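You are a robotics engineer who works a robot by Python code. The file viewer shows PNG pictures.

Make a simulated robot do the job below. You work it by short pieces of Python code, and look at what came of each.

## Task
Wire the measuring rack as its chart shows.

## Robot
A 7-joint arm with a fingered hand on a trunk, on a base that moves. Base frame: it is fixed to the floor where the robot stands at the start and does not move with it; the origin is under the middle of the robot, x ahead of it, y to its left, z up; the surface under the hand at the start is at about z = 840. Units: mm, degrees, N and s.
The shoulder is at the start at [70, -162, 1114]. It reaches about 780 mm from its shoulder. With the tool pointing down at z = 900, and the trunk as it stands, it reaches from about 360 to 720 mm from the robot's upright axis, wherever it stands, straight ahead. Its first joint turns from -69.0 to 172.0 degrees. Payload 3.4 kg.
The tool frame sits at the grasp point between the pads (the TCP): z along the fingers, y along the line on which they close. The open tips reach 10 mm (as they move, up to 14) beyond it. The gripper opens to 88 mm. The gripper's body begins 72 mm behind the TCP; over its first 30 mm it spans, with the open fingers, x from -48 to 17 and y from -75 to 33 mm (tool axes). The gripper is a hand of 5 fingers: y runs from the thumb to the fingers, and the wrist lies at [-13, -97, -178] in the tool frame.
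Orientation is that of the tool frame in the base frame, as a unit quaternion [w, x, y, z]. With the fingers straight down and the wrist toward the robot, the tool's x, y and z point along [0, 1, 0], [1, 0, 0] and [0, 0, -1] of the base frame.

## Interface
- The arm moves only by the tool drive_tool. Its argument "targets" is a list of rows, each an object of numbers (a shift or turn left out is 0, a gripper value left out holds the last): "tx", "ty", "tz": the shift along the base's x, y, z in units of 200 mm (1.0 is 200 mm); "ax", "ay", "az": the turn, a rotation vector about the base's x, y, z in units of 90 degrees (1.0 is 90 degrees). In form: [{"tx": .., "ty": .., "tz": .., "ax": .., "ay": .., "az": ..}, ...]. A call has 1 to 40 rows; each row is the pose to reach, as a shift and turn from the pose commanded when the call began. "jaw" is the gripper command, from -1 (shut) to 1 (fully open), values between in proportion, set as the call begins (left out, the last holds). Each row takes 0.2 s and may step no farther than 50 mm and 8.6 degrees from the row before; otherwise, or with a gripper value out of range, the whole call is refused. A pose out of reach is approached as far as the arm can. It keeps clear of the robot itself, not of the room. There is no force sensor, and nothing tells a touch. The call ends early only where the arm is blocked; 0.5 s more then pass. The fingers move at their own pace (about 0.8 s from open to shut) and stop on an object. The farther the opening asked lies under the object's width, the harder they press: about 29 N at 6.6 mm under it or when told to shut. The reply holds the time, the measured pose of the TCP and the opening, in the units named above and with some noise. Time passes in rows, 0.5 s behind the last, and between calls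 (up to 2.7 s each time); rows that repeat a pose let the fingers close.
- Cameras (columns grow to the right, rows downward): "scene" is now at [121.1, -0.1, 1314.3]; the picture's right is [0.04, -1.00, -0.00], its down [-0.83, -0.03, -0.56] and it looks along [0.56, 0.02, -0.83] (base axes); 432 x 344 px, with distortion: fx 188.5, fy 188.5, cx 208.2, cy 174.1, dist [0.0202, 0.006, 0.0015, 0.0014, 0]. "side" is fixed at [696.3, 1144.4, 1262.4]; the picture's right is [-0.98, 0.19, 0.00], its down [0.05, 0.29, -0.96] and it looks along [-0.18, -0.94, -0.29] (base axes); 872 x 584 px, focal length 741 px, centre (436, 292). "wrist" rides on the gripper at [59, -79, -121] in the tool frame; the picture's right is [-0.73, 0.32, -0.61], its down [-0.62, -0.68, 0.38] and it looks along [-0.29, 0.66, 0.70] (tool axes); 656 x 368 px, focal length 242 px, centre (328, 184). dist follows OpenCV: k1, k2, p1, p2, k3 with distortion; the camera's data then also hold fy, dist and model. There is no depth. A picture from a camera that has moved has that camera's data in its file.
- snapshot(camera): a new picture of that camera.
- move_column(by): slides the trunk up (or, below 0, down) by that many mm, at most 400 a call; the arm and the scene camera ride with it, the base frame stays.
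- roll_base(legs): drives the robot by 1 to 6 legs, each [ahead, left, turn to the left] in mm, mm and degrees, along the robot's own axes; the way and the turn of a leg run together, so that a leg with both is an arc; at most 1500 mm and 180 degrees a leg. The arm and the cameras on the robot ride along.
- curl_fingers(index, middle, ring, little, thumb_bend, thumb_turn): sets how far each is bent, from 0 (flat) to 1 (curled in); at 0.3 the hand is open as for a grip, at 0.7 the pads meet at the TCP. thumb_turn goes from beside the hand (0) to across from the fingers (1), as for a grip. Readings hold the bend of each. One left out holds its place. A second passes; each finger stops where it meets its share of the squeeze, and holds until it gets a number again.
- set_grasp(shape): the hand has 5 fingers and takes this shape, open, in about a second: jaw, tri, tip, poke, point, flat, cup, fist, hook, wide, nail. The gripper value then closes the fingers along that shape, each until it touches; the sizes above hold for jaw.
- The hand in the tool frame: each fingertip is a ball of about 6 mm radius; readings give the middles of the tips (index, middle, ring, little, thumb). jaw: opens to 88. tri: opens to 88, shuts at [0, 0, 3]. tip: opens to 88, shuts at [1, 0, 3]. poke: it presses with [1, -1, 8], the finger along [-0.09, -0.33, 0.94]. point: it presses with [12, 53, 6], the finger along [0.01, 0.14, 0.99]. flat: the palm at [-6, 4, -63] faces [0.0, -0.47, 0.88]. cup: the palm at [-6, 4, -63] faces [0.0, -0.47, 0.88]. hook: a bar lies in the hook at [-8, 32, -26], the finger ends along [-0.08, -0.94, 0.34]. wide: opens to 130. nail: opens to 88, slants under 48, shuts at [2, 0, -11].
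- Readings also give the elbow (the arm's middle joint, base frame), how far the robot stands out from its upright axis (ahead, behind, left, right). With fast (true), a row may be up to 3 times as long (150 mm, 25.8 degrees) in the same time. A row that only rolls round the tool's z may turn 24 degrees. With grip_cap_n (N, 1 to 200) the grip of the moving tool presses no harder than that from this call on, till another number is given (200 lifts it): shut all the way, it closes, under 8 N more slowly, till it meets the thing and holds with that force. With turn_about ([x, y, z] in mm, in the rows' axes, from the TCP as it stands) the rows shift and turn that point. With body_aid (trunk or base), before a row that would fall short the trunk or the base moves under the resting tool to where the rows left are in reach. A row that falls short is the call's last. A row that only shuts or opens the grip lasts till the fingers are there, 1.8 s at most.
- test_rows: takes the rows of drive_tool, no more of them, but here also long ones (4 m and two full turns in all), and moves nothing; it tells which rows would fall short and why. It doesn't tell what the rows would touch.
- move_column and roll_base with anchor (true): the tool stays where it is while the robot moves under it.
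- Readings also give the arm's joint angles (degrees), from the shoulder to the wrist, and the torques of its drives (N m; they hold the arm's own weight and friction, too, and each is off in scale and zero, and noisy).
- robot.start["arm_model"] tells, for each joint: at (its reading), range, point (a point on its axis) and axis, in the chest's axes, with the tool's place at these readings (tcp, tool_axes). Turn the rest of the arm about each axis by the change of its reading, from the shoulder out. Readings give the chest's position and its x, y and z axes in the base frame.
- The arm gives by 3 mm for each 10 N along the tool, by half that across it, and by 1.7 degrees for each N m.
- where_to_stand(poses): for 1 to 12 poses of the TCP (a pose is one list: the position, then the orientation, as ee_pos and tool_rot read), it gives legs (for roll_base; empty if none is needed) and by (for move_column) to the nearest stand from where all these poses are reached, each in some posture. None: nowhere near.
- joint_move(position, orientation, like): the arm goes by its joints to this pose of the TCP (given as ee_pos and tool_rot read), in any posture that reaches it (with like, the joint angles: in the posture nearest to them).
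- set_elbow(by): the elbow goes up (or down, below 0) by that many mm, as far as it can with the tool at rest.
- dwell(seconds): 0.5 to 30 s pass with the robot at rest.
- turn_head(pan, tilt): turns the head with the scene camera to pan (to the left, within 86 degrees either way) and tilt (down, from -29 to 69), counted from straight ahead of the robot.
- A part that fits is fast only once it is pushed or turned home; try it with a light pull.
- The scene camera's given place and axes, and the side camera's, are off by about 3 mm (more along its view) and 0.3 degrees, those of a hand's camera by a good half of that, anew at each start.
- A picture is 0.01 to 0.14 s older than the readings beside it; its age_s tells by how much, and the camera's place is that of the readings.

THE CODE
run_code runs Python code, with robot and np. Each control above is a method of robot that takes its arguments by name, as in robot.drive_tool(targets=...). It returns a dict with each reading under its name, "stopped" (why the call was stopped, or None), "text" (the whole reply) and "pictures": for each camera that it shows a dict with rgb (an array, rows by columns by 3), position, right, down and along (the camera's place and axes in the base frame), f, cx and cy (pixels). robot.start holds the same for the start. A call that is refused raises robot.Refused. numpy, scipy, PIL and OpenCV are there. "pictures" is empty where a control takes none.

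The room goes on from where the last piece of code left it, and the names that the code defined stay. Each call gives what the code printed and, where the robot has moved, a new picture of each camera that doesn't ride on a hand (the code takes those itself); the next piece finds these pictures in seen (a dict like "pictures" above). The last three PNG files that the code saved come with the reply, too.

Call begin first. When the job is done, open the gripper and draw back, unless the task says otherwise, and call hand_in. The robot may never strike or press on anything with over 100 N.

Request:
begin()

```text
The code runs in /workdir/runs/start0.
t: 0.0
ee_pos: [406.1, -367.3, 1232.4]
tool_rot: [0.0, 0.707, 0.707, 0.0]
grip_width: 87.9
shape: jaw
bend: [0.3, 0.3, 0.3, 0.3, 0.3, 0.97]
fingertips: [[4.4, 49.8, 2.1], [-9.0, 49.8, 2.7], [-22.7, 50.1, 0.2], [-35.5, 48.1, -16.3], [0.8, -49.8, 1.5]]
joint angles: [9.9, 146.8, -8.5, 91.8, -29.6, 56.9, 172.6]
joint torques: [4.17, 6.66, 3.35, -3.7, 0.17, -0.36, 0.07]
elbow: [52.1, -335.9, 1371.3]
trunk travel left (down, up): [-600.0, 340.0]
robot x, y, heading: [0.1, 2.6, 0.3]
stands out: [470.0, 261.0, 261.0, 422.0]
chest position: [0.5, -2.5, 1114.6]
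chest axes: [[1.0, 0.0, 0.0001], [0.0, 1.0, 0.002], [-0.0001, -0.002, 1.0]]
head pan, tilt: [2.0, 55.8]
at 0 s; pictures: scene, side
```

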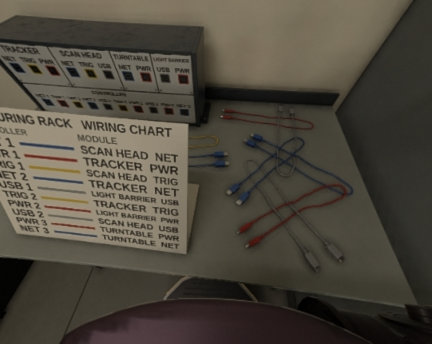

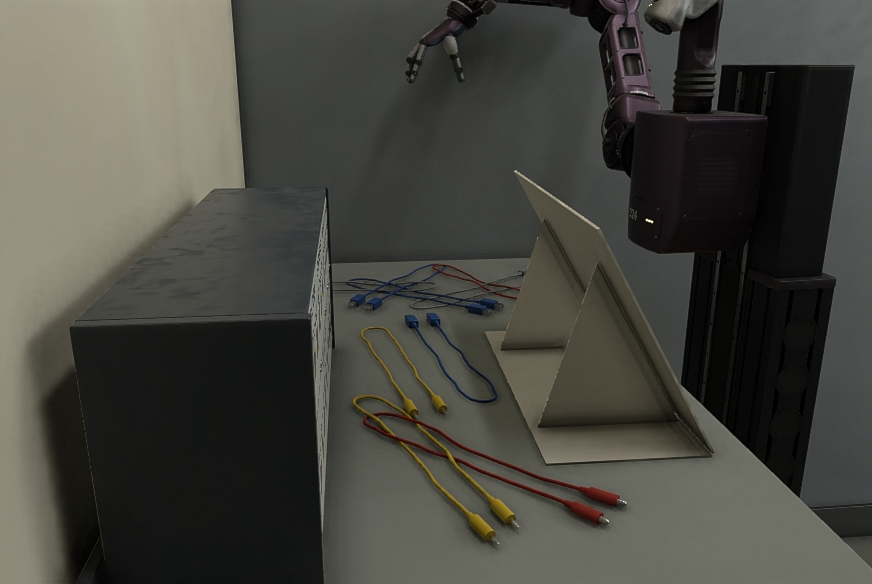

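```python
import numpy as np, cv2, json
from PIL import Image
s=robot.start
for k,v in s.items():
    if k not in('pictures','text'): print(k,v)
print(s['pictures'].keys())
for k,p in s['pictures'].items():
    print(k,{a:b for a,b in p.items() if a!='rgb'})
def save(p,name,scale=2,crop=None):
    im=p['rgb'] if isinstance(p,dict) else p
    if crop is not None:
        x0,y0,x1,y1=crop; im=im[y0:y1,x0:x1]
    im=cv2.resize(np.ascontiguousarray(im),None,fx=scale,fy=scale,interpolation=cv2.INTER_CUBIC)
    Image.fromarray(im).save(name)
save(s['pictures']['scene'],'a.png',3)
print([m for m in dir(robot) if not m.startswith('_')])
```

```text
stopped None
t 0.0
ee_pos [406.1, -367.3, 1232.4]
tool_rot [0.0, 0.707, 0.707, 0.0]
grip_width 87.9
shape jaw
bend [0.3, 0.3, 0.3, 0.3, 0.3, 0.97]
fingertips [[4.4, 49.8, 2.1], [-9.0, 49.8, 2.7], [-22.7, 50.1, 0.2], [-35.5, 48.1, -16.3], [0.8, -49.8, 1.5]]
joint angles [9.9, 146.8, -8.5, 91.8, -29.6, 56.9, 172.6]
joint torques [4.17, 6.66, 3.35, -3.7, 0.17, -0.36, 0.07]
elbow [52.1, -335.9, 1371.3]
trunk travel left (down, up) [-600.0, 340.0]
robot x, y, heading [0.1, 2.6, 0.3]
stands out [470.0, 261.0, 261.0, 422.0]
chest position [0.5, -2.5, 1114.6]
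chest axes [[1.0, 0.0, 0.0001], [0.0, 1.0, 0.002], [-0.0001, -0.002, 1.0]]
head pan, tilt [2.0, 55.8]
arm_model {'at': [9.85, 146.84, -8.54, 91.78, -29.64, 56.9, 172.6], 'range': [[-66.0, 170.0], [-23.0, 147.0], [-147.0, 147.0], [2.0, 144.0], [-164.0, 164.0], [-81.0, 81.0], [-172.0, 172.0]], 'point': [[70.1, -92.9, 0.2], [70.1, -159.4, 0.3], [56.8, -210.0, 76.9], [54.0, -331.4, 258.0], [133.7, -356.0, 287.0], [309.9, -375.1, 298.2], [342.9, -375.2, 254.3]], 'axis': [[0.0, -1.0, 0.002], [-0.9853, -0.0003, -0.171], [-0.1432, -0.5453, 0.8259], [0.0539, 0.829, 0.5567], [0.9922, -0.1072, 0.0636], [0.1024, 0.992, 0.0743], [0.6014, -0.0023, -0.799]], 'slides': [False, False, False, False, False, False, False], 'tcp': [406.6, -363.0, 120.3], 'tool_axes': [[-0.0005, 1.0, -0.0032], [1.0, 0.0005, -0.0005], [-0.0005, -0.0032, -1.0]]}
dict_keys(['scene', 'wrist', 'side'])
scene {'position': array([ 1.2110e+02, -1.0000e-01,  1.3143e+03]), 'right': array([ 0.0358, -0.9994, -0.002 ]), 'down': array([-0.8268, -0.0285, -0.5618]), 'along': array([ 0.5614,  0.0217, -0.8273]), 'f': 188.5, 'cx': 208.2, 'cy': 174.1, 'fy': 188.5, 'dist': array([0.0202, 0.006 , 0.0015, 0.0014, 0.    ]), 'model': 'radial', 'age_s': 0.034}
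wrist {'position': array([ 328.4, -309.2, 1353.2]), 'right': array([ 0.3229, -0.7264,  0.6067]), 'down': array([-0.681 , -0.6235, -0.3841]), 'along': array([ 0.6573, -0.2892, -0.6959]), 'f': 241.8, 'cx': 328.0, 'cy': 184.0, 'age_s': 0.022}
side {'position': array([ 696.3, 1144.4, 1262.4]), 'right': array([-0.9824,  0.187 ,  0.    ]), 'down': array([ 0.0549,  0.2886, -0.9559]), 'along': array([-0.1787, -0.939 , -0.2938]), 'f': 741.2, 'cx': 436.0, 'cy': 292.0, 'age_s': 0.028}
['Refused', 'start']
at 0 s; pictures: a.png
```

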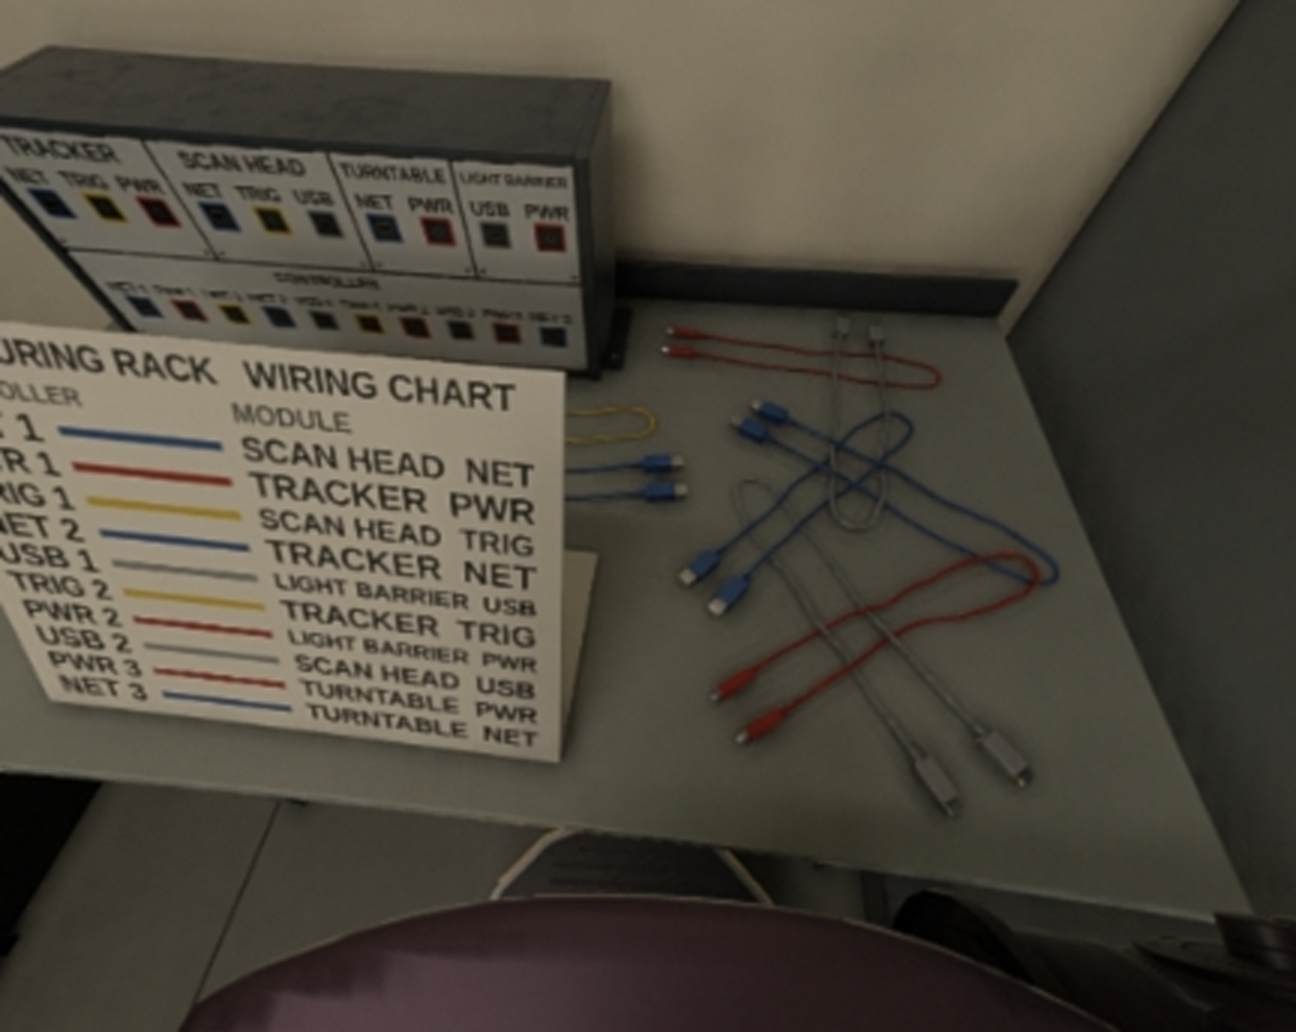

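```python
r=robot.turn_head(pan=25,tilt=45)
print(r['text'])
p=r['pictures']['scene']
save(p,'a.png',3)
save(robot.start['pictures']['wrist'],'b.png',2)
save(robot.start['pictures']['side'],'c.png',3,(320,230,660,570))
```

```text
t: 1.3
ee_pos: [405.9, -367.5, 1232.0]
tool_rot: [-0.001, 0.707, 0.707, 0.001]
grip_width: 87.9
shape: jaw
bend: [0.3, 0.3, 0.3, 0.3, 0.3, 0.97]
fingertips: [[4.4, 49.8, 2.1], [-9.0, 49.8, 2.7], [-22.7, 50.1, 0.2], [-35.5, 48.1, -16.3], [0.8, -49.8, 1.5]]
joint angles: [9.9, 146.8, -8.6, 91.8, -29.6, 56.9, 172.6]
joint torques: [4.37, 6.52, 3.46, -3.71, 0.19, -0.38, 0.09]
elbow: [54.6, -336.7, 1369.7]
trunk travel left (down, up): [-600.0, 340.0]
robot x, y, heading: [0.1, 2.6, 0.3]
stands out: [470.0, 261.0, 261.0, 423.0]
chest position: [0.5, -2.5, 1114.6]
chest axes: [[1.0, 0.0, 0.0001], [0.0, 1.0, 0.002], [-0.0001, -0.002, 1.0]]
head pan, tilt: [24.9, 45.1]
Traceback (most recent call last):
  File "code2", line 4, in <module>
    p=r['pictures']['scene']
      ~~~~~~~~~~~~~^^^^^^^^^
KeyError: 'scene'
at 1 s; pictures: scene, side
```

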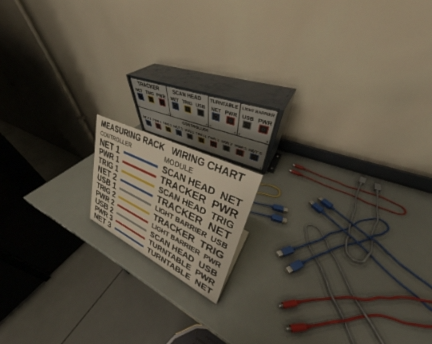

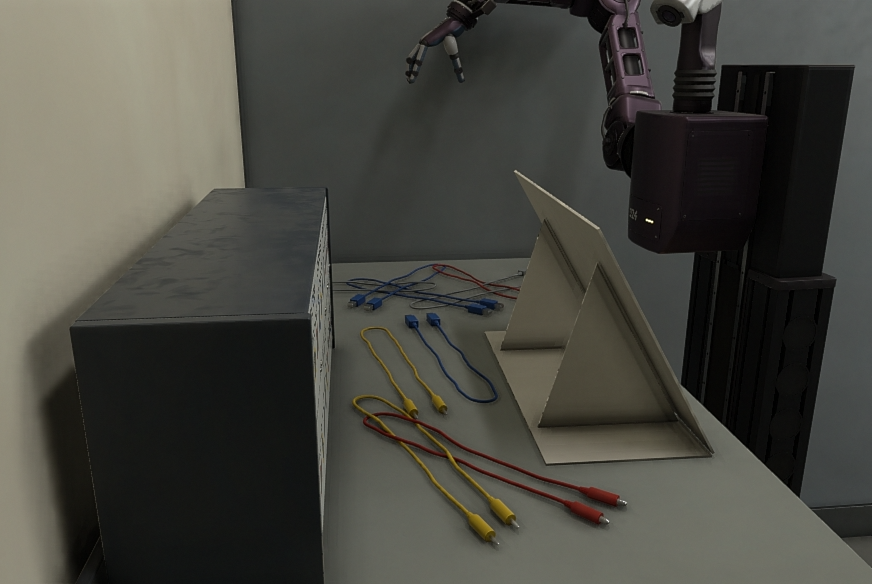

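```python
p=seen['scene']
save(p,'a.png',5,(80,50,320,310))
r=robot.snapshot(camera='wrist'); print(r.keys()); print(r['text'])
save(r['pictures']['wrist'],'b.png',2)
save(robot.start['pictures']['side'],'c.png',3,(320,230,660,570))
```

```text
dict_keys(['stopped', 'text', 'taken', 'pictures'])
taken
at 1 s; pictures: a.png, b.png, c.png
```

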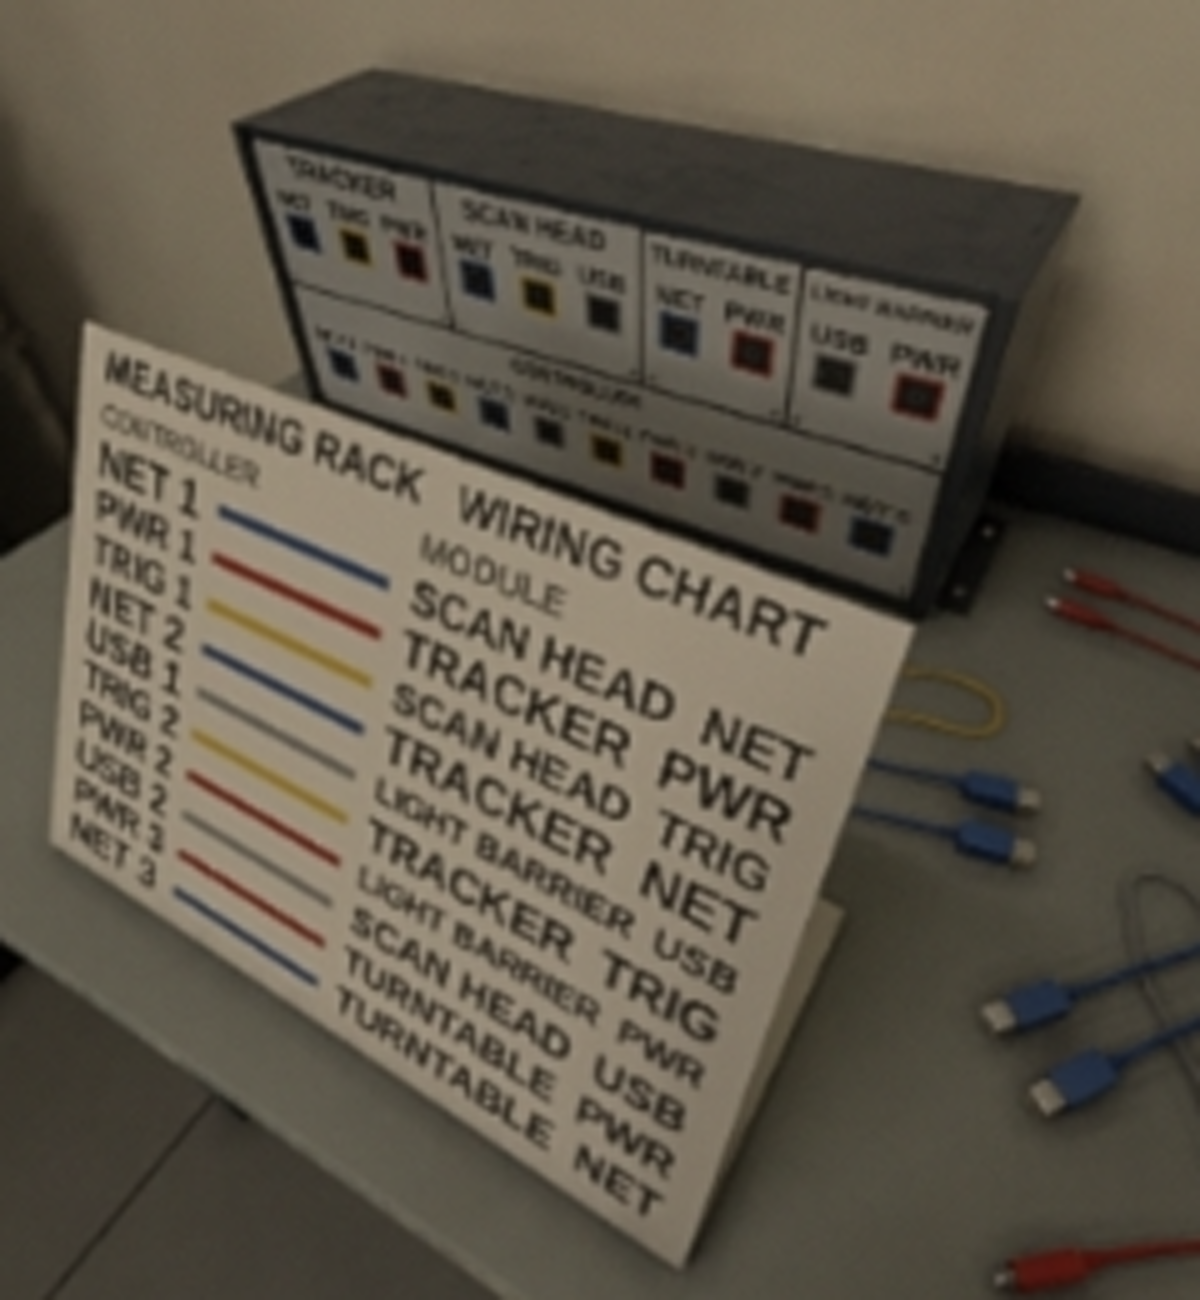

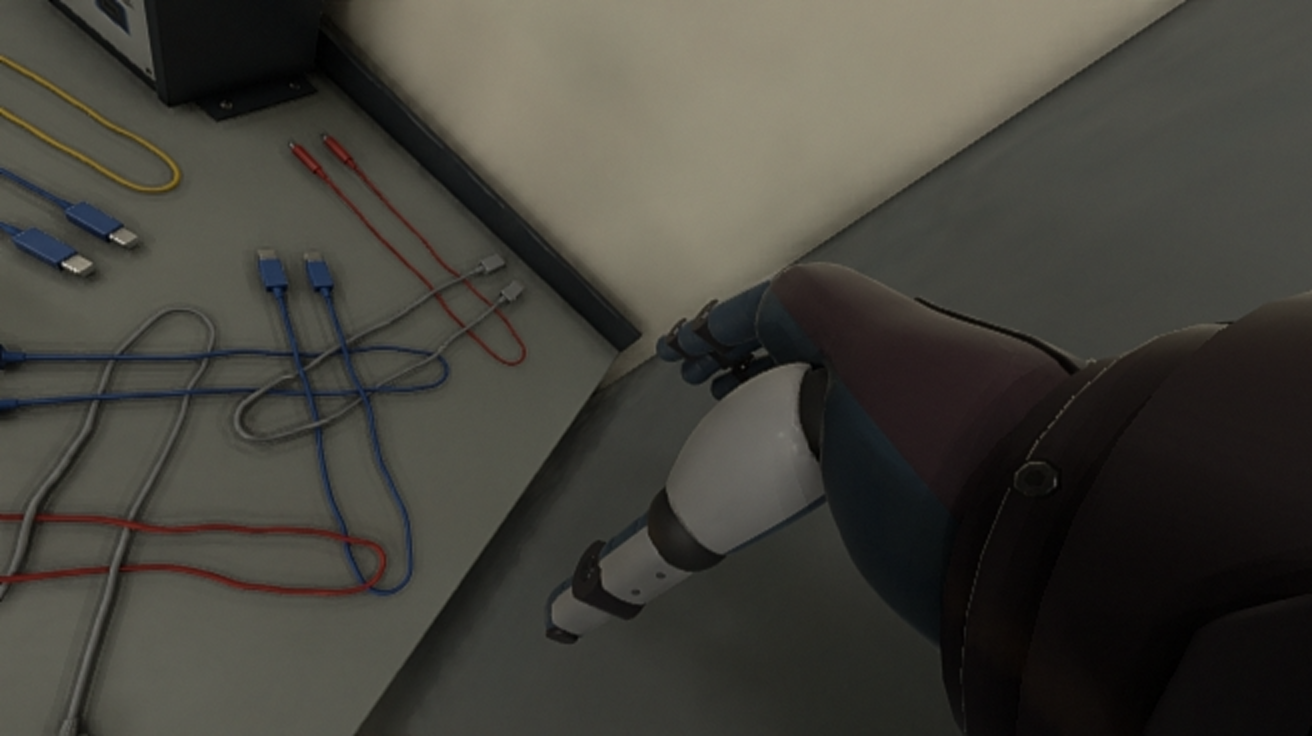

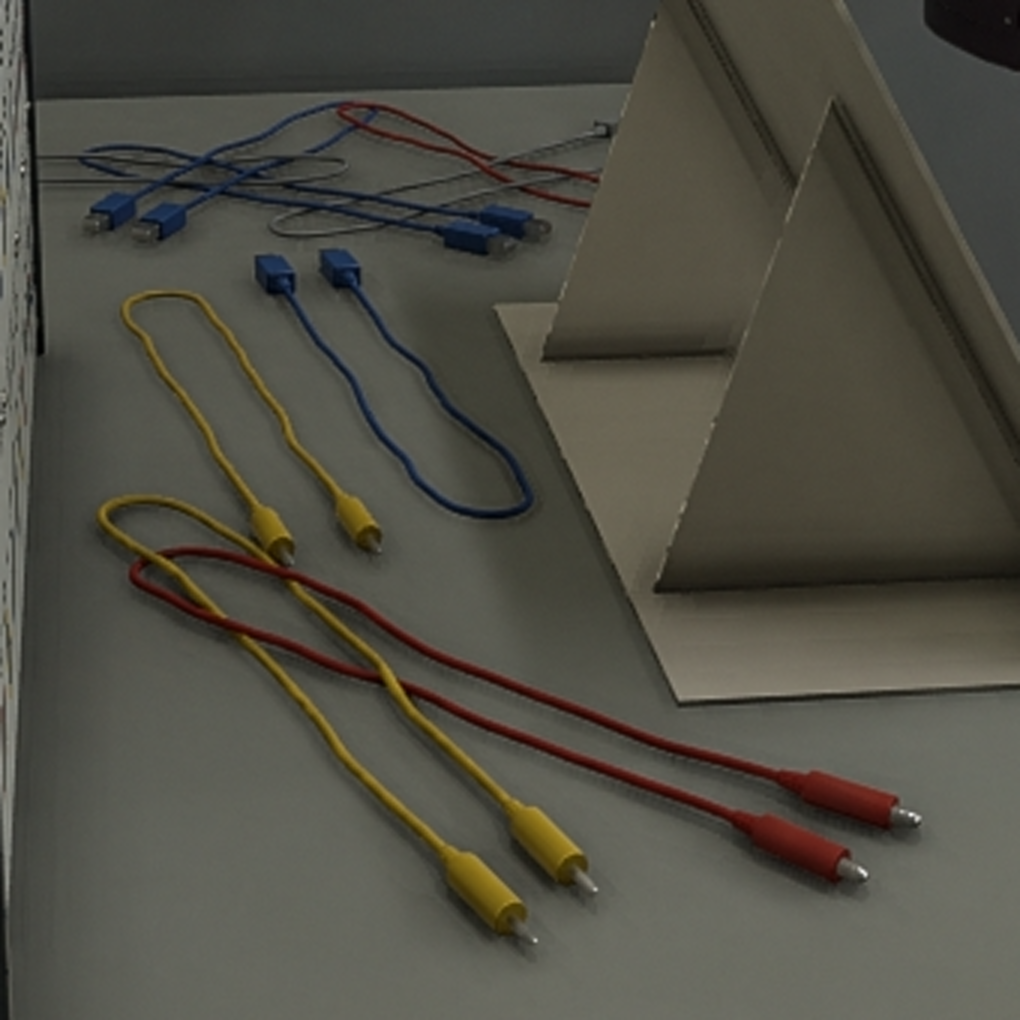

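```python
lib=r'''
import numpy as np, cv2, os, json, pickle
from PIL import Image
from scipy.spatial.transform import Rotation as Rot
np.set_printoptions(precision=2,suppress=True,linewidth=160)
def unit(v):
    v=np.array(v,float); return v/np.linalg.norm(v)
def q2R(q): return Rot.from_quat([q[1],q[2],q[3],q[0]]).as_matrix()
def R2q(R):
    q=Rot.from_matrix(R).as_quat(); return [float(q[3]),float(q[0]),float(q[1]),float(q[2])]
def rv(v): return Rot.from_rotvec(np.radians(np.array(v,float))).as_matrix()
def camK(p):
    return np.array([[p['f'],0,p['cx']],[0,p.get('fy',p['f']),p['cy']],[0,0,1.]])
def camR(p):
    M=np.array([p['right'],p['down'],p['along']],float).T
    U,S,Vt=np.linalg.svd(M); return U@Vt
def ray(p,uv):
    uv=np.array(uv,float).reshape(-1,1,2)
    d=np.array(p.get('dist',np.zeros(5)),float)
    n=cv2.undistortPoints(uv,camK(p),d).reshape(-1,2)
    v=np.c_[n,np.ones(len(n))]@camR(p).T
    v/=np.linalg.norm(v,axis=1)[:,None]
    return v[0] if len(v)==1 else v
def proj(p,X):
    X=np.array(X,float); one=X.ndim==1; X=X.reshape(-1,3)
    c=(X-np.array(p['position']))@camR(p)
    d=np.array(p.get('dist',np.zeros(5)),float)
    uv,_=cv2.projectPoints(c,np.zeros(3),np.zeros(3),camK(p),d)
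    uv=uv.reshape(-1,2); return uv[0] if one else uv
def onplane(p,uv,n,d):
    r=np.atleast_2d(ray(p,uv)); o=np.array(p['position'],float); n=np.array(n,float)
    t=(d-o@n)/(r@n); X=o+r*t[:,None]; return X[0] if len(X)==1 else X
def onz(p,uv,z): return onplane(p,uv,[0,0,1],z)
def tri(obs):
    A=np.zeros((3,3));b=np.zeros(3)
    for p,uv in obs:
        r=ray(p,uv);M=np.eye(3)-np.outer(r,r);A+=M;b+=M@np.array(p['position'])
    X=np.linalg.solve(A,b)
    return X,[round(float(np.linalg.norm(proj(p,X)-np.array(uv))),2) for p,uv in obs]
def save(p,name,scale=2,crop=None,grid=0,gain=1.0,marks=None):
    im=p['rgb'] if isinstance(p,dict) else p
    x0=y0=0
    if crop is not None:
        x0,y0,x1,y1=[int(round(c)) for c in crop]; x0=max(x0,0);y0=max(y0,0); im=im[y0:y1,x0:x1]
    im=cv2.resize(np.ascontiguousarray(im),None,fx=scale,fy=scale,interpolation=cv2.INTER_CUBIC)
    if gain!=1: im=np.clip(im.astype(float)*gain,0,255).astype(np.uint8)
    if grid:
        for u in range((x0//grid+1)*grid,x0+int(im.shape[1]/scale),grid):
            a=int((u-x0+.5)*scale); cv2.line(im,(a,0),(a,8),(0,255,0),1); cv2.putText(im,str(u),(a+2,18),0,.4,(0,255,0),1)
        for v in range((y0//grid+1)*grid,y0+int(im.shape[0]/scale),grid):
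            a=int((v-y0+.5)*scale); cv2.line(im,(0,a),(8,a),(0,255,0),1); cv2.putText(im,str(v),(10,a+4),0,.4,(0,255,0),1)
    if marks is not None:
        for m in marks:
            cv2.circle(im,(int((m[0]-x0+.5)*scale),int((m[1]-y0+.5)*scale)),2,(255,0,255),-1)
    if name: Image.fromarray(im).save(name)
    return im
'''
open('lib0.py','w').write(lib); exec(lib)
S0=robot.start['pictures']['scene']; SD=robot.start['pictures']['side']; S1=seen['scene']; W0=robot.start['pictures']['wrist']
def c3(u,v): return ((u+.5)/3-.5,(v+.5)/3-.5)
print('rack top front right',tri([(S0,c3(587,155)),(SD,(328,187))]))
print('rack top back right',tri([(S0,c3(610,81)),(SD,(213,188))]))
def c5(u,v): return (80+(u+.5)/5-.5,50+(v+.5)/5-.5)
print('rack top front left',tri([(S1,c5(235,126)),(SD,(310,319))]))
print('rack top back left',tri([(S1,c5(374,69)),(SD,(71,327))]))
print('chart top right',tri([(S1,c5(915,626)),(SD,(515,171))]))
print('chart top left',tri([(S1,c5(86,321)),(SD,(598,227))]))
print('chart bottom left',tri([(S1,c5(50,842)),(SD,(713,453))]))
print('chart base back right',tri([(S1,c5(845,911)),(SD,(485,332))]))
print('chart bottom right',onz(S1,c5(683,1268),840))
print('chart base back left',onz(SD,(547,464),840))
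print('table back right',onz(S0,c3(1000,320),840),'front right',onz(S0,c3(1245,915),840),'front',onz(S0,c3(0,768),840))
```

```text
rack top front right (array([ 649.24,   52.25, 1090.57]), [0.04, 0.07])
rack top back right (array([ 811.96,   41.01, 1090.43]), [0.84, 1.4])
rack top front left (array([ 691.3 ,  634.9 , 1088.27]), [0.07, 0.37])
rack top back left (array([ 852.94,  626.05, 1089.52]), [0.06, 0.33])
chart top right (array([ 362.89,   43.23, 1105.25]), [0.14, 0.15])
chart top left (array([ 400.21,  459.36, 1106.43]), [0.27, 0.64])
chart bottom left (array([251.86, 474.22, 845.65]), [0.26, 0.6])
chart base back right (array([404.57,  39.75, 843.73]), [0.05, 0.08])
chart bottom right [216.11  56.8  840.  ]
chart base back left [439.8  452.93 840.  ]
table back right [ 783.75 -467.75  840.  ] front right [ 142.75 -410.77  840.  ] front [201.32 483.43 840.  ]
at 1 s; pictures: none, as the robot has not moved
```

```python
lib=r'''
ST={}
def upd(r):
    if 'ee_pos' in r: ST.update({k:v for k,v in r.items() if k not in('pictures','text')})
    if r.get('stopped'): print('STOPPED:',r['stopped'])
    return r
def snap(c='wrist'):
    return robot.snapshot(camera=c)['pictures'][c]
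def pose(): return np.array(ST['ee_pos'],float),q2R(ST['tool_rot'])
def jaw(j,n=3,cap=None):
    kw={} if cap is None else {'grip_cap_n':cap}
    return upd(robot.drive_tool(targets=[{'tx':0}]*n,jaw=float(j),**kw))
'''
open('lib1.py','w').write(lib); exec(lib)
ims=[]
for sh in ['tip','nail','tri']:
    r=upd(robot.set_grasp(shape=sh)); print(sh,r['grip_width'],r['bend'],r['fingertips'])
    for j in [-0.3,-0.7]:
        r=jaw(j,4); print('  ',j,r['grip_width'],r['bend'],r['fingertips'])
    ims.append(np.hstack([save(snap('wrist'),None,1,gain=1.5),cv2.resize(save(snap('side'),None,1,(380,0,540,110),gain=1.5),(535,368),interpolation=cv2.INTER_CUBIC)]))
Image.fromarray(np.vstack(ims)).save('a.png')
print(r['text'], r['pictures'].keys())
```

```text
tip 86.1 [0.31, 0.92, 0.91, 0.92, 0.33, 0.97] [[-0.7, 47.8, 1.7], [-8.0, -3.4, -38.1], [-20.3, -6.4, -41.2], [-30.8, -7.3, -45.9], [0.8, -49.8, 1.5]]
   -0.3 31.7 [0.56, 0.93, 0.95, 0.96, 0.56, 1.0] [[0.5, 21.0, 3.0], [-7.9, -2.6, -39.7], [-21.2, -6.1, -46.9], [-30.7, -6.4, -51.7], [-0.7, -21.4, 2.0]]
   -0.7 10.7 [0.64, 0.93, 0.95, 0.96, 0.65, 1.0] [[0.5, 12.3, 3.1], [-6.7, -2.7, -39.8], [-21.2, -6.1, -46.9], [-29.5, -7.0, -51.8], [0.2, -13.2, 3.0]]
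nail 83.5 [0.32, 0.93, 0.95, 0.96, 0.31, 0.97] [[-0.7, 45.9, 2.9], [-6.7, -2.7, -39.8], [-21.2, -6.1, -46.9], [-29.5, -7.0, -51.8], [-0.3, -48.4, 1.7]]
   -0.3 31.2 [0.65, 0.93, 0.95, 0.96, 0.48, 1.0] [[1.1, 22.1, -11.4], [-6.6, -2.7, -38.7], [-20.8, -6.5, -45.8], [-30.6, -6.3, -52.3], [1.4, -22.0, -10.9]]
   -0.7 12.3 [0.72, 0.93, 0.95, 0.96, 0.5, 1.0] [[2.3, 13.2, -10.5], [-6.6, -2.7, -38.7], [-20.5, -5.9, -47.3], [-30.6, -6.3, -52.3], [2.0, -13.3, -10.3]]
tri 80.1 [0.32, 0.34, 0.95, 0.96, 0.35, 0.98] [[5.0, 46.8, 3.0], [-8.5, 46.0, 4.6], [-20.9, -6.0, -45.5], [-30.6, -6.3, -52.3], [1.4, -48.6, 1.8]]
   -0.3 30.8 [0.56, 0.56, 0.95, 0.96, 0.55, 1.0] [[6.6, 21.1, 4.0], [-8.5, 20.9, 2.8], [-20.9, -6.0, -45.5], [-30.6, -6.3, -52.3], [0.3, -21.6, 2.4]]
   -0.7 14.0 [0.64, 0.64, 0.95, 0.96, 0.64, 1.0] [[7.5, 13.2, 3.1], [-7.0, 12.2, 2.8], [-20.9, -6.0, -45.5], [-30.6, -6.3, -52.3], [0.4, -13.0, 2.5]]
t: 16.1
ee_pos: [405.6, -367.3, 1233.6]
tool_rot: [-0.001, 0.707, 0.707, 0.001]
grip_width: 14.0
shape: tri
bend: [0.64, 0.64, 0.95, 0.96, 0.64, 1.0]
fingertips: [[7.5, 13.2, 3.1], [-7.0, 12.2, 2.8], [-20.9, -6.0, -45.5], [-30.6, -6.3, -52.3], [0.4, -13.0, 2.5]]
joint angles: [9.9, 146.9, -8.5, 91.8, -29.6, 56.9, 172.7]
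joint torques: [4.18, 6.69, 3.47, -3.79, 0.18, -0.39, 0.07]
elbow: [52.6, -332.0, 1371.8]
joints allow a turn about the tool's z of: [0.0, -40.0]
trunk travel left (down, up): [-600.0, 340.0]
robot x, y, heading: [0.1, 2.6, 0.3]
stands out: [452.0, 261.0, 261.0, 422.0]
chest position: [0.5, -2.5, 1114.6]
chest axes: [[1.0, 0.0, 0.0001], [0.0, 1.0, 0.002], [-0.0001, -0.002, 1.0]]
head pan, tilt: [24.9, 45.1] dict_keys([])
at 16 s; pictures: scene, side, a.png
```

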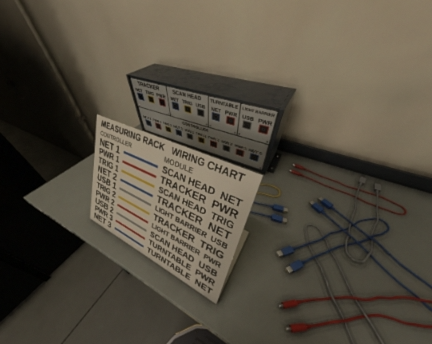

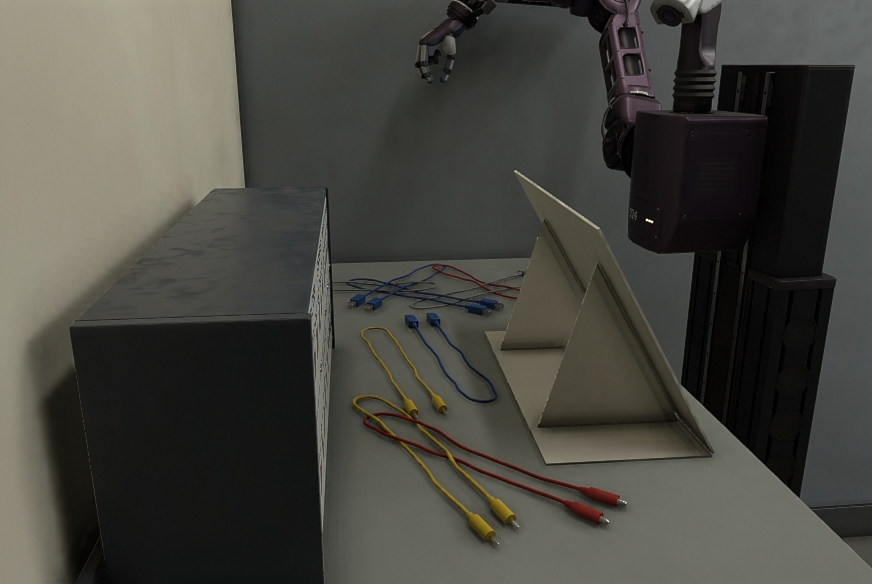

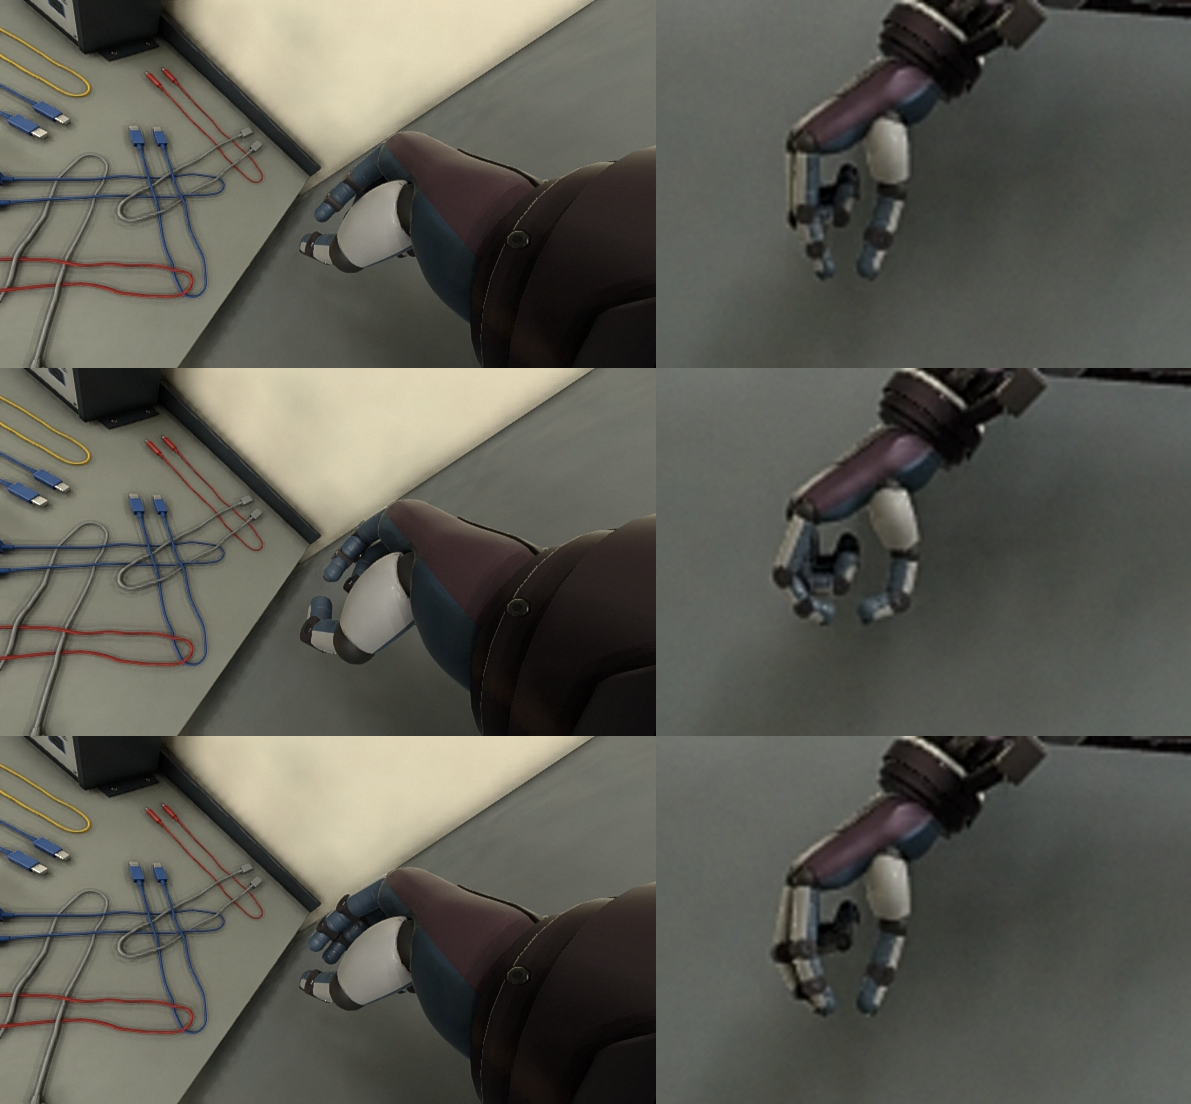

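```python
lib=r'''
from scipy.optimize import least_squares
AM=robot.start['arm_model']
Q0=np.array(AM['at']);QP=np.array(AM['point']);QA=np.array([unit(a) for a in AM['axis']]);QR=np.array(AM['range'])
T0p=np.array(AM['tcp']);T0R=np.array(AM['tool_axes']).T
def rod(a,t):
    K=np.array([[0,-a[2],a[1]],[a[2],0,-a[0]],[-a[1],a[0],0]]);return np.eye(3)+np.sin(t)*K+(1-np.cos(t))*K@K
def fk(q,ch=None):
    if ch is None: ch=chest()
    R=ch[1].copy();t=ch[0].copy();pts=[];axs=[]
    for i in range(7):
        pts.append(R@QP[i]+t);axs.append(R@QA[i])
        Ri=rod(QA[i],np.radians(q[i]-Q0[i]))
        t=t+R@(QP[i]-Ri@QP[i]);R=R@Ri
    return R@T0p+t,R@T0R,np.array(pts),np.array(axs)
def chest(): return np.array(ST['chest position'],float),np.array(ST['chest axes'],float).T
def mkch(x,y,z,h=0): return np.array([x,y,z],float),rv([0,0,h])
def ik(p,R,q0,ch=None,it=60,margin=2):
    q=np.array(q0,float)
    for k in range(it):
        pp,RR,pts,axs=fk(q,ch)
        e=np.r_[p-pp,300*Rot.from_matrix(R@RR.T).as_rotvec()]
        if np.linalg.norm(e)<0.3: return q,True
        J=np.vstack([np.cross(axs,pp-pts).T,300*axs.T])
        for _ in range(3):
            dq=np.degrees(J.T@np.linalg.solve(J@J.T+100*np.eye(6),e))
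            bad=((q<=QR[:,0]+margin+1e-6)&(dq<0))|((q>=QR[:,1]-margin-1e-6)&(dq>0))
            if not bad.any(): break
            J[:,bad]=0
        m=np.abs(dq).max()
        if m>20:dq*=20/m
        q=np.clip(q+dq,QR[:,0]+margin,QR[:,1]-margin)
    return q,False
def toolR(yaw,pitch,roll=0):
    # plug heading yaw (deg, base), tool pitched forward by pitch, rolled about the plug axis
    B=np.array([[1,0,0],[0,-1,0],[0,0,-1.]])
    return rv([0,0,yaw])@rv([roll,0,0])@rv([0,-pitch,0])@B
'''
open('lib2.py','w').write(lib); exec(lib)
p,R,pts,axs=fk(ST['joint angles']);print(p,pose()[0],pts,sep='\n')
print(toolR(0,30))
print('wrist pts in tool',(pts[4:]-p)@R, axs[4:]@R)
rng=np.random.default_rng(0)
def sols(p,R,ch,n=30):
    out=[]
    for i in range(n):
        q,ok=ik(np.array(p,float),R,rng.uniform(QR[:,0],QR[:,1]),ch)
        if ok: out.append(q)
    return out
for tgt,ch in [([640,340,900],mkch(0,350,1400)),([640,340,900],mkch(0,600,1400))]:
    print(tgt,ch[0])
    for q in sols(tgt,toolR(-4,30),ch,40):
        print(q.round(0),fk(q,ch)[2][3].round(0))
print(tri([(S0,c3(1240,0)),(SD,(238,130))]), onz(W0,(320,168),840))
```

```text
[ 407.01 -365.22 1234.79]
[ 405.6 -367.3 1233.6]
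[[  70.6   -95.4  1114.62]
 [  70.6  -161.9  1114.59]
 [  57.22 -212.57 1191.13]
 [  54.22 -334.13 1372.12]
 [ 133.9  -358.71 1401.18]
 [ 310.1  -377.72 1412.55]
 [ 343.15 -377.72 1368.69]]
[[ 0.87  0.    0.5 ]
 [ 0.   -1.    0.  ]
 [ 0.5   0.   -0.87]]
wrist pts in tool [[   6.35 -273.01 -166.57]
 [ -12.62  -96.79 -177.81]
 [ -12.6   -63.77 -133.93]] [[-0.11  0.99 -0.06]
 [ 0.99  0.1  -0.08]
 [-0.    0.6   0.8 ]]
[640, 340, 900] [   0.  350. 1400.]
[640, 340, 900] [   0.  600. 1400.]
(array([ 810.03, -509.44, 1134.11]), [3.44, 2.55]) [ 842.39 -475.57  840.  ]
at 16 s; pictures: none, as the robot has not moved
```

```python
for tgt,ch in [([640,340,900],mkch(80,500,1300)),([640,340,900],mkch(80,650,1300)),([640,340,900],mkch(80,500,1300,-30))]:
    print(tgt,ch[0])
    ss=sols(tgt,toolR(-4,30),ch,50)
    ss.sort(key=lambda q:(np.sign(q[5]),q[2]))
    for q in ss[::2]:
        print(q.round(0),fk(q,ch)[2][3].round(0))
```

```text
[640, 340, 900] [  80.  500. 1300.]
[  86.    8. -145.   77.   64.  -71. -166.] [ 456.  314. 1258.]
[  86.    8. -144.   77.   63.  -71. -166.] [ 456.  313. 1257.]
[  83.   12. -136.   77.   57.  -77. -169.] [ 451.  294. 1241.]
[ 21. -16.   1.  77. -56. -78. 108.] [ 285.  424. 1034.]
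[ 22. -20.   6.  77. -61. -74. 106.] [ 285.  440. 1039.]
[ 22. -20.   7.  77. -61. -74. 106.] [ 285.  442. 1040.]
[ 22. -20.   7.  77. -61. -73. 105.] [ 285.  444. 1040.]
[ 22. -21.   8.  77. -62. -73. 105.] [ 285.  446. 1041.]
[  84.   11. -139.   77. -121.   75.   12.] [ 453.  301. 1247.]
[  83.   12. -136.   77. -123.   77.   11.] [ 451.  293. 1240.]
[ 22. -16.   1.  77. 123.  77. -72.] [ 286.  425. 1034.]
[ 22. -20.   6.  77. 119.  74. -74.] [ 285.  441. 1039.]
[640, 340, 900] [  80.  650. 1300.]
[  69.   41. -109.   80.   32.  -77.  170.] [ 381.  309. 1201.]
[ 21.   6.   2.  80. -34. -76. 102.] [ 286.  458. 1023.]
[ 29. -18.  37.  80. -56. -55.  80.] [ 316.  568. 1050.]
[ 30. -19.  39.  81. -57. -54.  79.] [ 318.  572. 1052.]
[  83.  -21.  136.   81.   75.   -5. -123.] [ 441.  583. 1244.]
[  86.   30. -143.   81. -132.   64.    6.] [ 423.  349. 1259.]
[  81.   35. -132.   81. -137.   69.    1.] [ 409.  331. 1241.]
[  73.   40. -116.   81. -145.   75.   -7.] [ 389.  314. 1213.]
[  71.   40. -112.   81. -146.   76.   -9.] [ 385.  311. 1206.]
[  68.   41. -107.   81. -149.   78.  -11.] [ 379.  308. 1197.]
[  67.   41. -106.   81. -149.   78.  -11.] [ 378.  308. 1196.]
[ 21.   9.  -2.  81. 149.  78. -74.] [ 285.  444. 1025.]
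[ 27. -14.  31.  80. 128.  59. -97.] [ 308.  552. 1040.]
[ 28. -16.  35.  81. 126.  57. -99.] [ 312.  561. 1045.]
[640, 340, 900] [  80.  500. 1300.]
at 16 s; pictures: none, as the robot has not moved
```

```python
lib=r'''
RA=-4.1
RR_=rv([0,0,RA])
def toroom(p): return np.array(p,float)@RR_
def tobase(P): return np.array(P,float)@RR_.T
def dbox(P,lo,hi):
    d=np.maximum(np.maximum(np.array(lo)-P,P-np.array(hi)),0); o=np.linalg.norm(d,axis=-1)
    ins=np.minimum(np.maximum(np.array(lo)-P,P-np.array(hi)).max(axis=-1),0)
    return o+ins
def dchart(P):
    # prism: front slope, vertical back
    a=np.array([215,840.]);b=np.array([368,1108.]);n=unit([-(b-a)[1],(b-a)[0]])
    Q=P[:,[0,2]]
    def seg(Q,a,b):
        t=np.clip((Q-a)@(b-a)/((b-a)@(b-a)),0,1);return np.linalg.norm(Q-a-t[:,None]*(b-a),axis=1)
    c=np.array([345,1050.]);e=np.array([392,840.])
    d2=np.minimum(np.minimum(seg(Q,a,b),seg(Q,c,e)),seg(Q,a,np.array([408,842.])))
    ins=((Q-a)@n<0)&((Q-c)@unit([210,47])<0)&(Q[:,1]<1050)
    d2=np.where(ins,0,d2)
    dy=np.maximum(np.maximum(66-P[:,1],P[:,1]-492),0)
    return np.hypot(d2,dy)
def obst(P):
    return {'chart':dchart(P),'rack':dbox(P,[644,98,840],[808,683,1091]),'table':dbox(P,[168,-410,800],[830,950,840]),
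      'back':np.minimum(845-P[:,0],dbox(P,[812,-410,840],[840,950,885])),'right':P[:,1]+440}
CAMT=np.array([59,-79,-121.])+np.array([.29,-.66,-.70])*12
HAND=[(CAMT,30),((-12.6,-64,-134),42),((-12.6,-42,-106),36),((-12,-20,-88),32),((8,25,-58),14),((-35,22,-58),14),((-12,25,-58),14),((0,-32,-62),17),((0,-30,-25),11),((4,30,-25),10),((-33,20,-25),10)]
HP=np.array([h[0] for h in HAND],float);HR=np.array([h[1] for h in HAND],float)
def handclear(p,R):
    P=toroom(HP@R.T+p); return {k:round(float((v-HR).min()),1) for k,v in obst(P).items()}
def armclear(q,ch=None):
    p,R,pts,ax=fk(q,ch)
    t=np.linspace(0,1,7)[:,None]
    P=np.vstack([pts[1]+t*(pts[3]-pts[1]),pts[3]+t*(pts[5]-pts[3])])
    r=np.r_[np.full(7,58.),np.linspace(58,45,7)]
    return {k:round(float((v-r).min()),1) for k,v in obst(toroom(P)).items()}
def margin(q): return np.minimum(q-QR[:,0],QR[:,1]-q)
def score(q,ch=None):
    return min(margin(q).min(),min(armclear(q,ch).values())/2)
def best(p,R,ch=None,n=20,seeds=(),rng=np.random.default_rng(1)):
    out=[]
    for q0 in list(seeds)+[rng.uniform(QR[:,0],QR[:,1]) for i in range(n)]:
        q,ok=ik(np.array(p,float),R,q0,ch,it=30)
        if ok: out.append((score(q,ch),q))
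    out.sort(key=lambda a:-a[0]); return out
'''
open('lib3.py','w').write(lib); exec(lib)
import time;t0=time.time()
seeds=[[86,30,-143,81,-132,64,6],[83,-21,136,81,75,-5,-123],[28,-16,35,81,126,57,-99],[60,40,-60,60,-150,60,-30],[60,20,-20,40,170,50,-50],[60,20,20,40,-30,-50,100],[80,40,-100,60,30,-60,160]]
for pit in (35,):
  print(handclear(tobase([644-28,400,900]),toolR(RA,pit)))
  for z in (1350,1440):
    for h in (-25,0,25):
      for dy in (100,250,400):
        c=tobase([100,400+dy,z]);ch=mkch(*c,h+RA)
        b=best(tobase([616,400,900]),toolR(RA,pit),ch,8,seeds)
        print(pit,z,h,dy,*( (round(b[0][0],1),b[0][1].round(0),armclear(b[0][1],ch)['chart']) if b else ['-']))
print(time.time()-t0)
```

```text
{'chart': 127.0, 'rack': 21.0, 'table': 51.6, 'back': 200.5, 'right': 800.0}
35 1350 -25 100 2.0 [  62.  -21. -131.   50. -140.   78.    1.] 7.2
35 1350 -25 250 7.7 [  73.   -4. -139.   64. -140.   66.    6.] 24.8
35 1350 -25 400 8.1 [ 29. -15.  17.  57. -48. -38.  86.] 25.2
35 1350 0 100 3.0 [  76.    1. -143.   77. -127.   78.   27.] 70.8
35 1350 0 250 5.1 [  73.   29. -134.   86. -149.   76.   18.] 54.5
35 1350 0 400 16.8 [  20.   -6.   42.   78.  147.   43. -110.] 47.9
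35 1350 25 100 -23.6 [  6. -20.  26.  95. 118.  63. -69.] -47.2
35 1350 25 250 8.7 [  8. -13.  50.  99. 139.  51. -95.] 17.3
35 1350 25 400 7.0 [ -6.  14.  46.  87. -17. -52.  91.] 13.9
35 1440 -25 100 -
35 1440 -25 250 -0.2 [  48.  -15. -140.   16. -140.   47.   -7.] -0.5
35 1440 -25 400 -
35 1440 0 100 8.6 [  57.   -3. -138.   48. -135.   70.   17.] 47.3
35 1440 0 250 7.0 [  54.   23. -122.   60. -157.   67.   12.] 40.5
35 1440 0 400 12.7 [ 23.   0.  43.  50. 128.  24. -85.] 25.3
35 1440 25 100 7.3 [  60.   24. -140.   71. -134.   73.   37.] 83.9
35 1440 25 250 5.1 [ 10. -10.  55.  75. 126.  34. -78.] 10.2
35 1440 25 400 13.8 [  7.  10.  60.  61. 150.  28. -93.] 33.6
2.3764617443084717
at 16 s; pictures: none, as the robot has not moved
```

```python
upd(robot.set_grasp(shape='tip'))
ims=[]
for pan,tilt in [(80,45),(60,62),(0,69),(-70,55)]:
    upd(robot.turn_head(pan=pan,tilt=tilt)); p=snap('scene'); ims.append(save(p,None,1.5,gain=1.8))
    if pan==80: SL=p
Image.fromarray(np.vstack([np.hstack(ims[:2]),np.hstack(ims[2:])])).save('a.png')
r=upd(robot.move_column(by=280)); print(r['text'])
upd(robot.turn_head(pan=10,tilt=60));
```

```text
t: 29.4
ee_pos: [407.6, -368.0, 1512.4]
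tool_rot: [-0.001, 0.707, 0.707, 0.001]
grip_width: 76.9
shape: tip
bend: [0.31, 0.93, 0.95, 0.96, 0.34, 0.97]
fingertips: [[0.7, 48.8, 2.1], [-7.2, -3.0, -38.5], [-20.9, -6.0, -45.5], [-30.6, -6.3, -52.3], [0.3, -50.6, 1.0]]
joint angles: [9.8, 146.9, -8.3, 91.6, -29.6, 57.1, 172.8]
joint torques: [3.94, 7.13, 3.75, -4.02, 0.27, -0.26, 0.03]
elbow: [57.0, -333.1, 1648.8]
trunk travel left (down, up): [-880.0, 60.0]
robot x, y, heading: [0.1, 2.6, 0.3]
stands out: [463.0, 261.0, 261.0, 422.0]
chest position: [-0.5, -2.2, 1392.2]
chest axes: [[1.0, 0.0, 0.0001], [0.0, 1.0, 0.0022], [-0.0001, -0.0022, 1.0]]
head pan, tilt: [-69.9, 55.0]
at 31 s; pictures: scene, side, a.png
```

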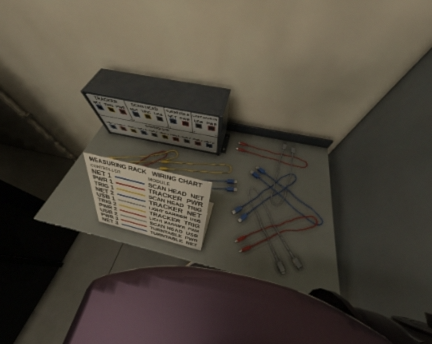

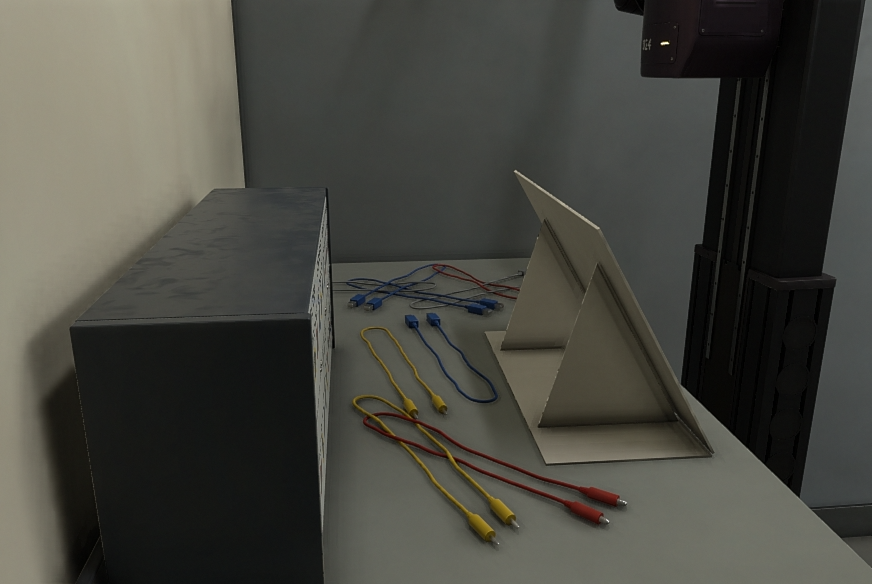

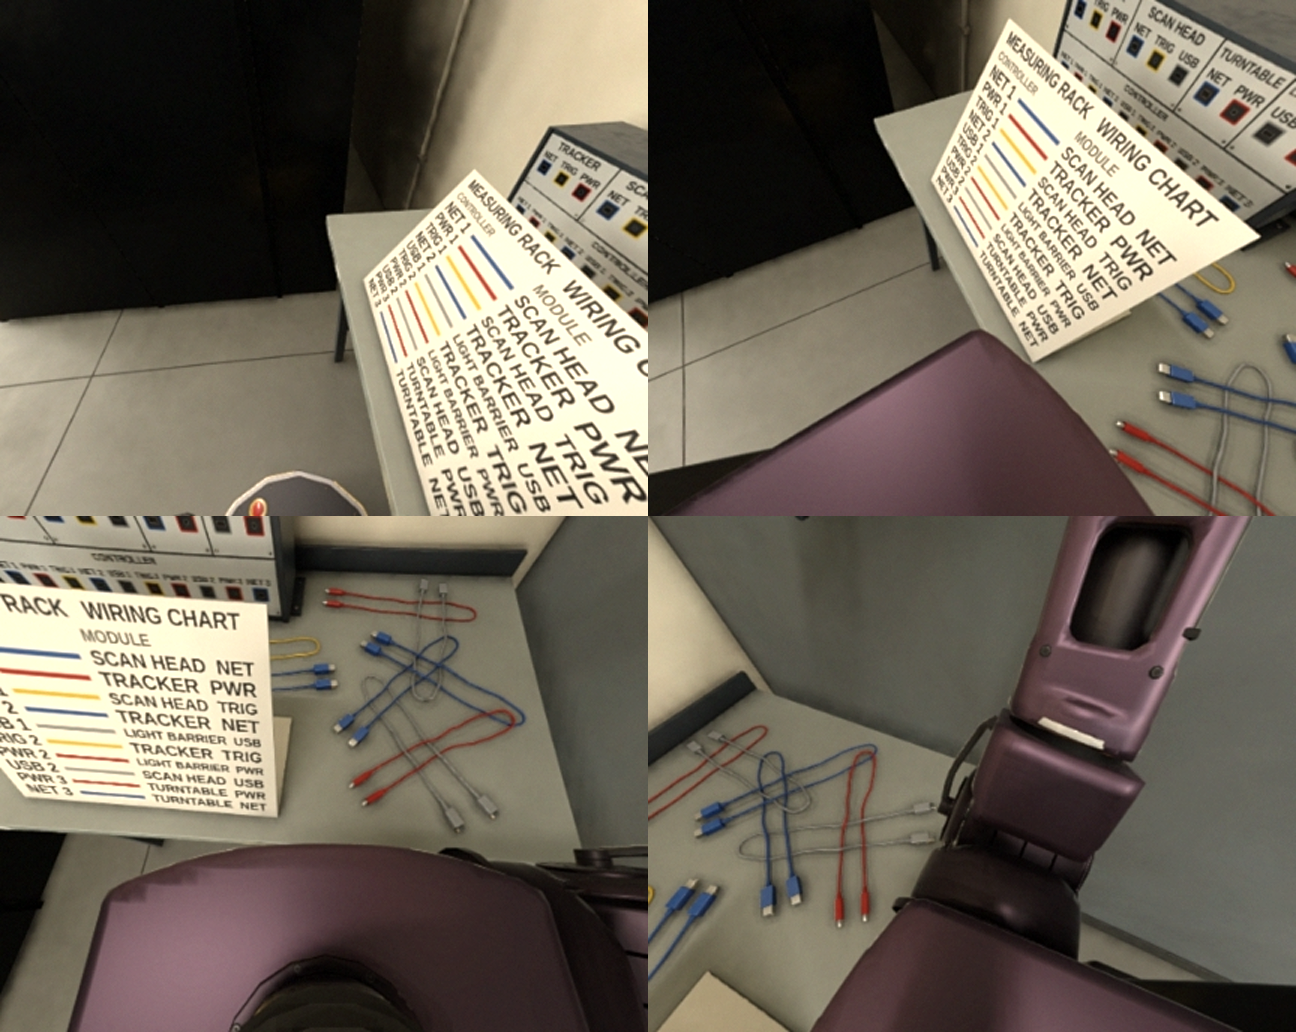

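```python
def cs(u,v,s=1.5): return ((u+.5)/s-.5,(v+.5)/s-.5)
print('table FL',toroom(onz(SL,cs(327,216),840)))
print('leg',toroom(onz(SL,cs(339,361),0)))
print('cab',toroom(onz(SL,cs(0,321),0)),toroom(onz(SL,cs(335,291),0)))
print('base edge',onz(SL,cs(300,472),250),onz(SL,cs(300,472),150))
p=seen['scene']
for uv in [(697,400),(750,400),(835,280),(697,248),(760,282)]:
    print(uv,[onplane(SD,uv,[0,1,0],y).round(0) for y in (-80,0,80)])
```

```text
table FL [168.82 751.28 840.  ]
leg [251.82 705.89   0.  ]
cab [-1523.77  1130.83     0.  ] [ 301.99 1141.93    0.  ]
base edge [ 53.96 248.92 250.  ] [ 53.04 264.81 150.  ]
(697, 400) [array([-65., -80., 624.]), array([-15.,   0., 666.]), array([ 35.,  80., 708.])]
(750, 400) [array([-182.,  -80.,  614.]), array([-125.,    0.,  656.]), array([-68.,  80., 699.])]
(835, 280) [array([-333.,  -80.,  858.]), array([-265.,    0.,  885.]), array([-198.,   80.,  911.])]
(697, 248) [array([-30., -80., 936.]), array([ 18.,   0., 958.]), array([ 65.,  80., 979.])]
(760, 282) [array([-169.,  -80.,  863.]), array([-113.,    0.,  889.]), array([-56.,  80., 915.])]
at 31 s; pictures: none, as the robot has not moved
```

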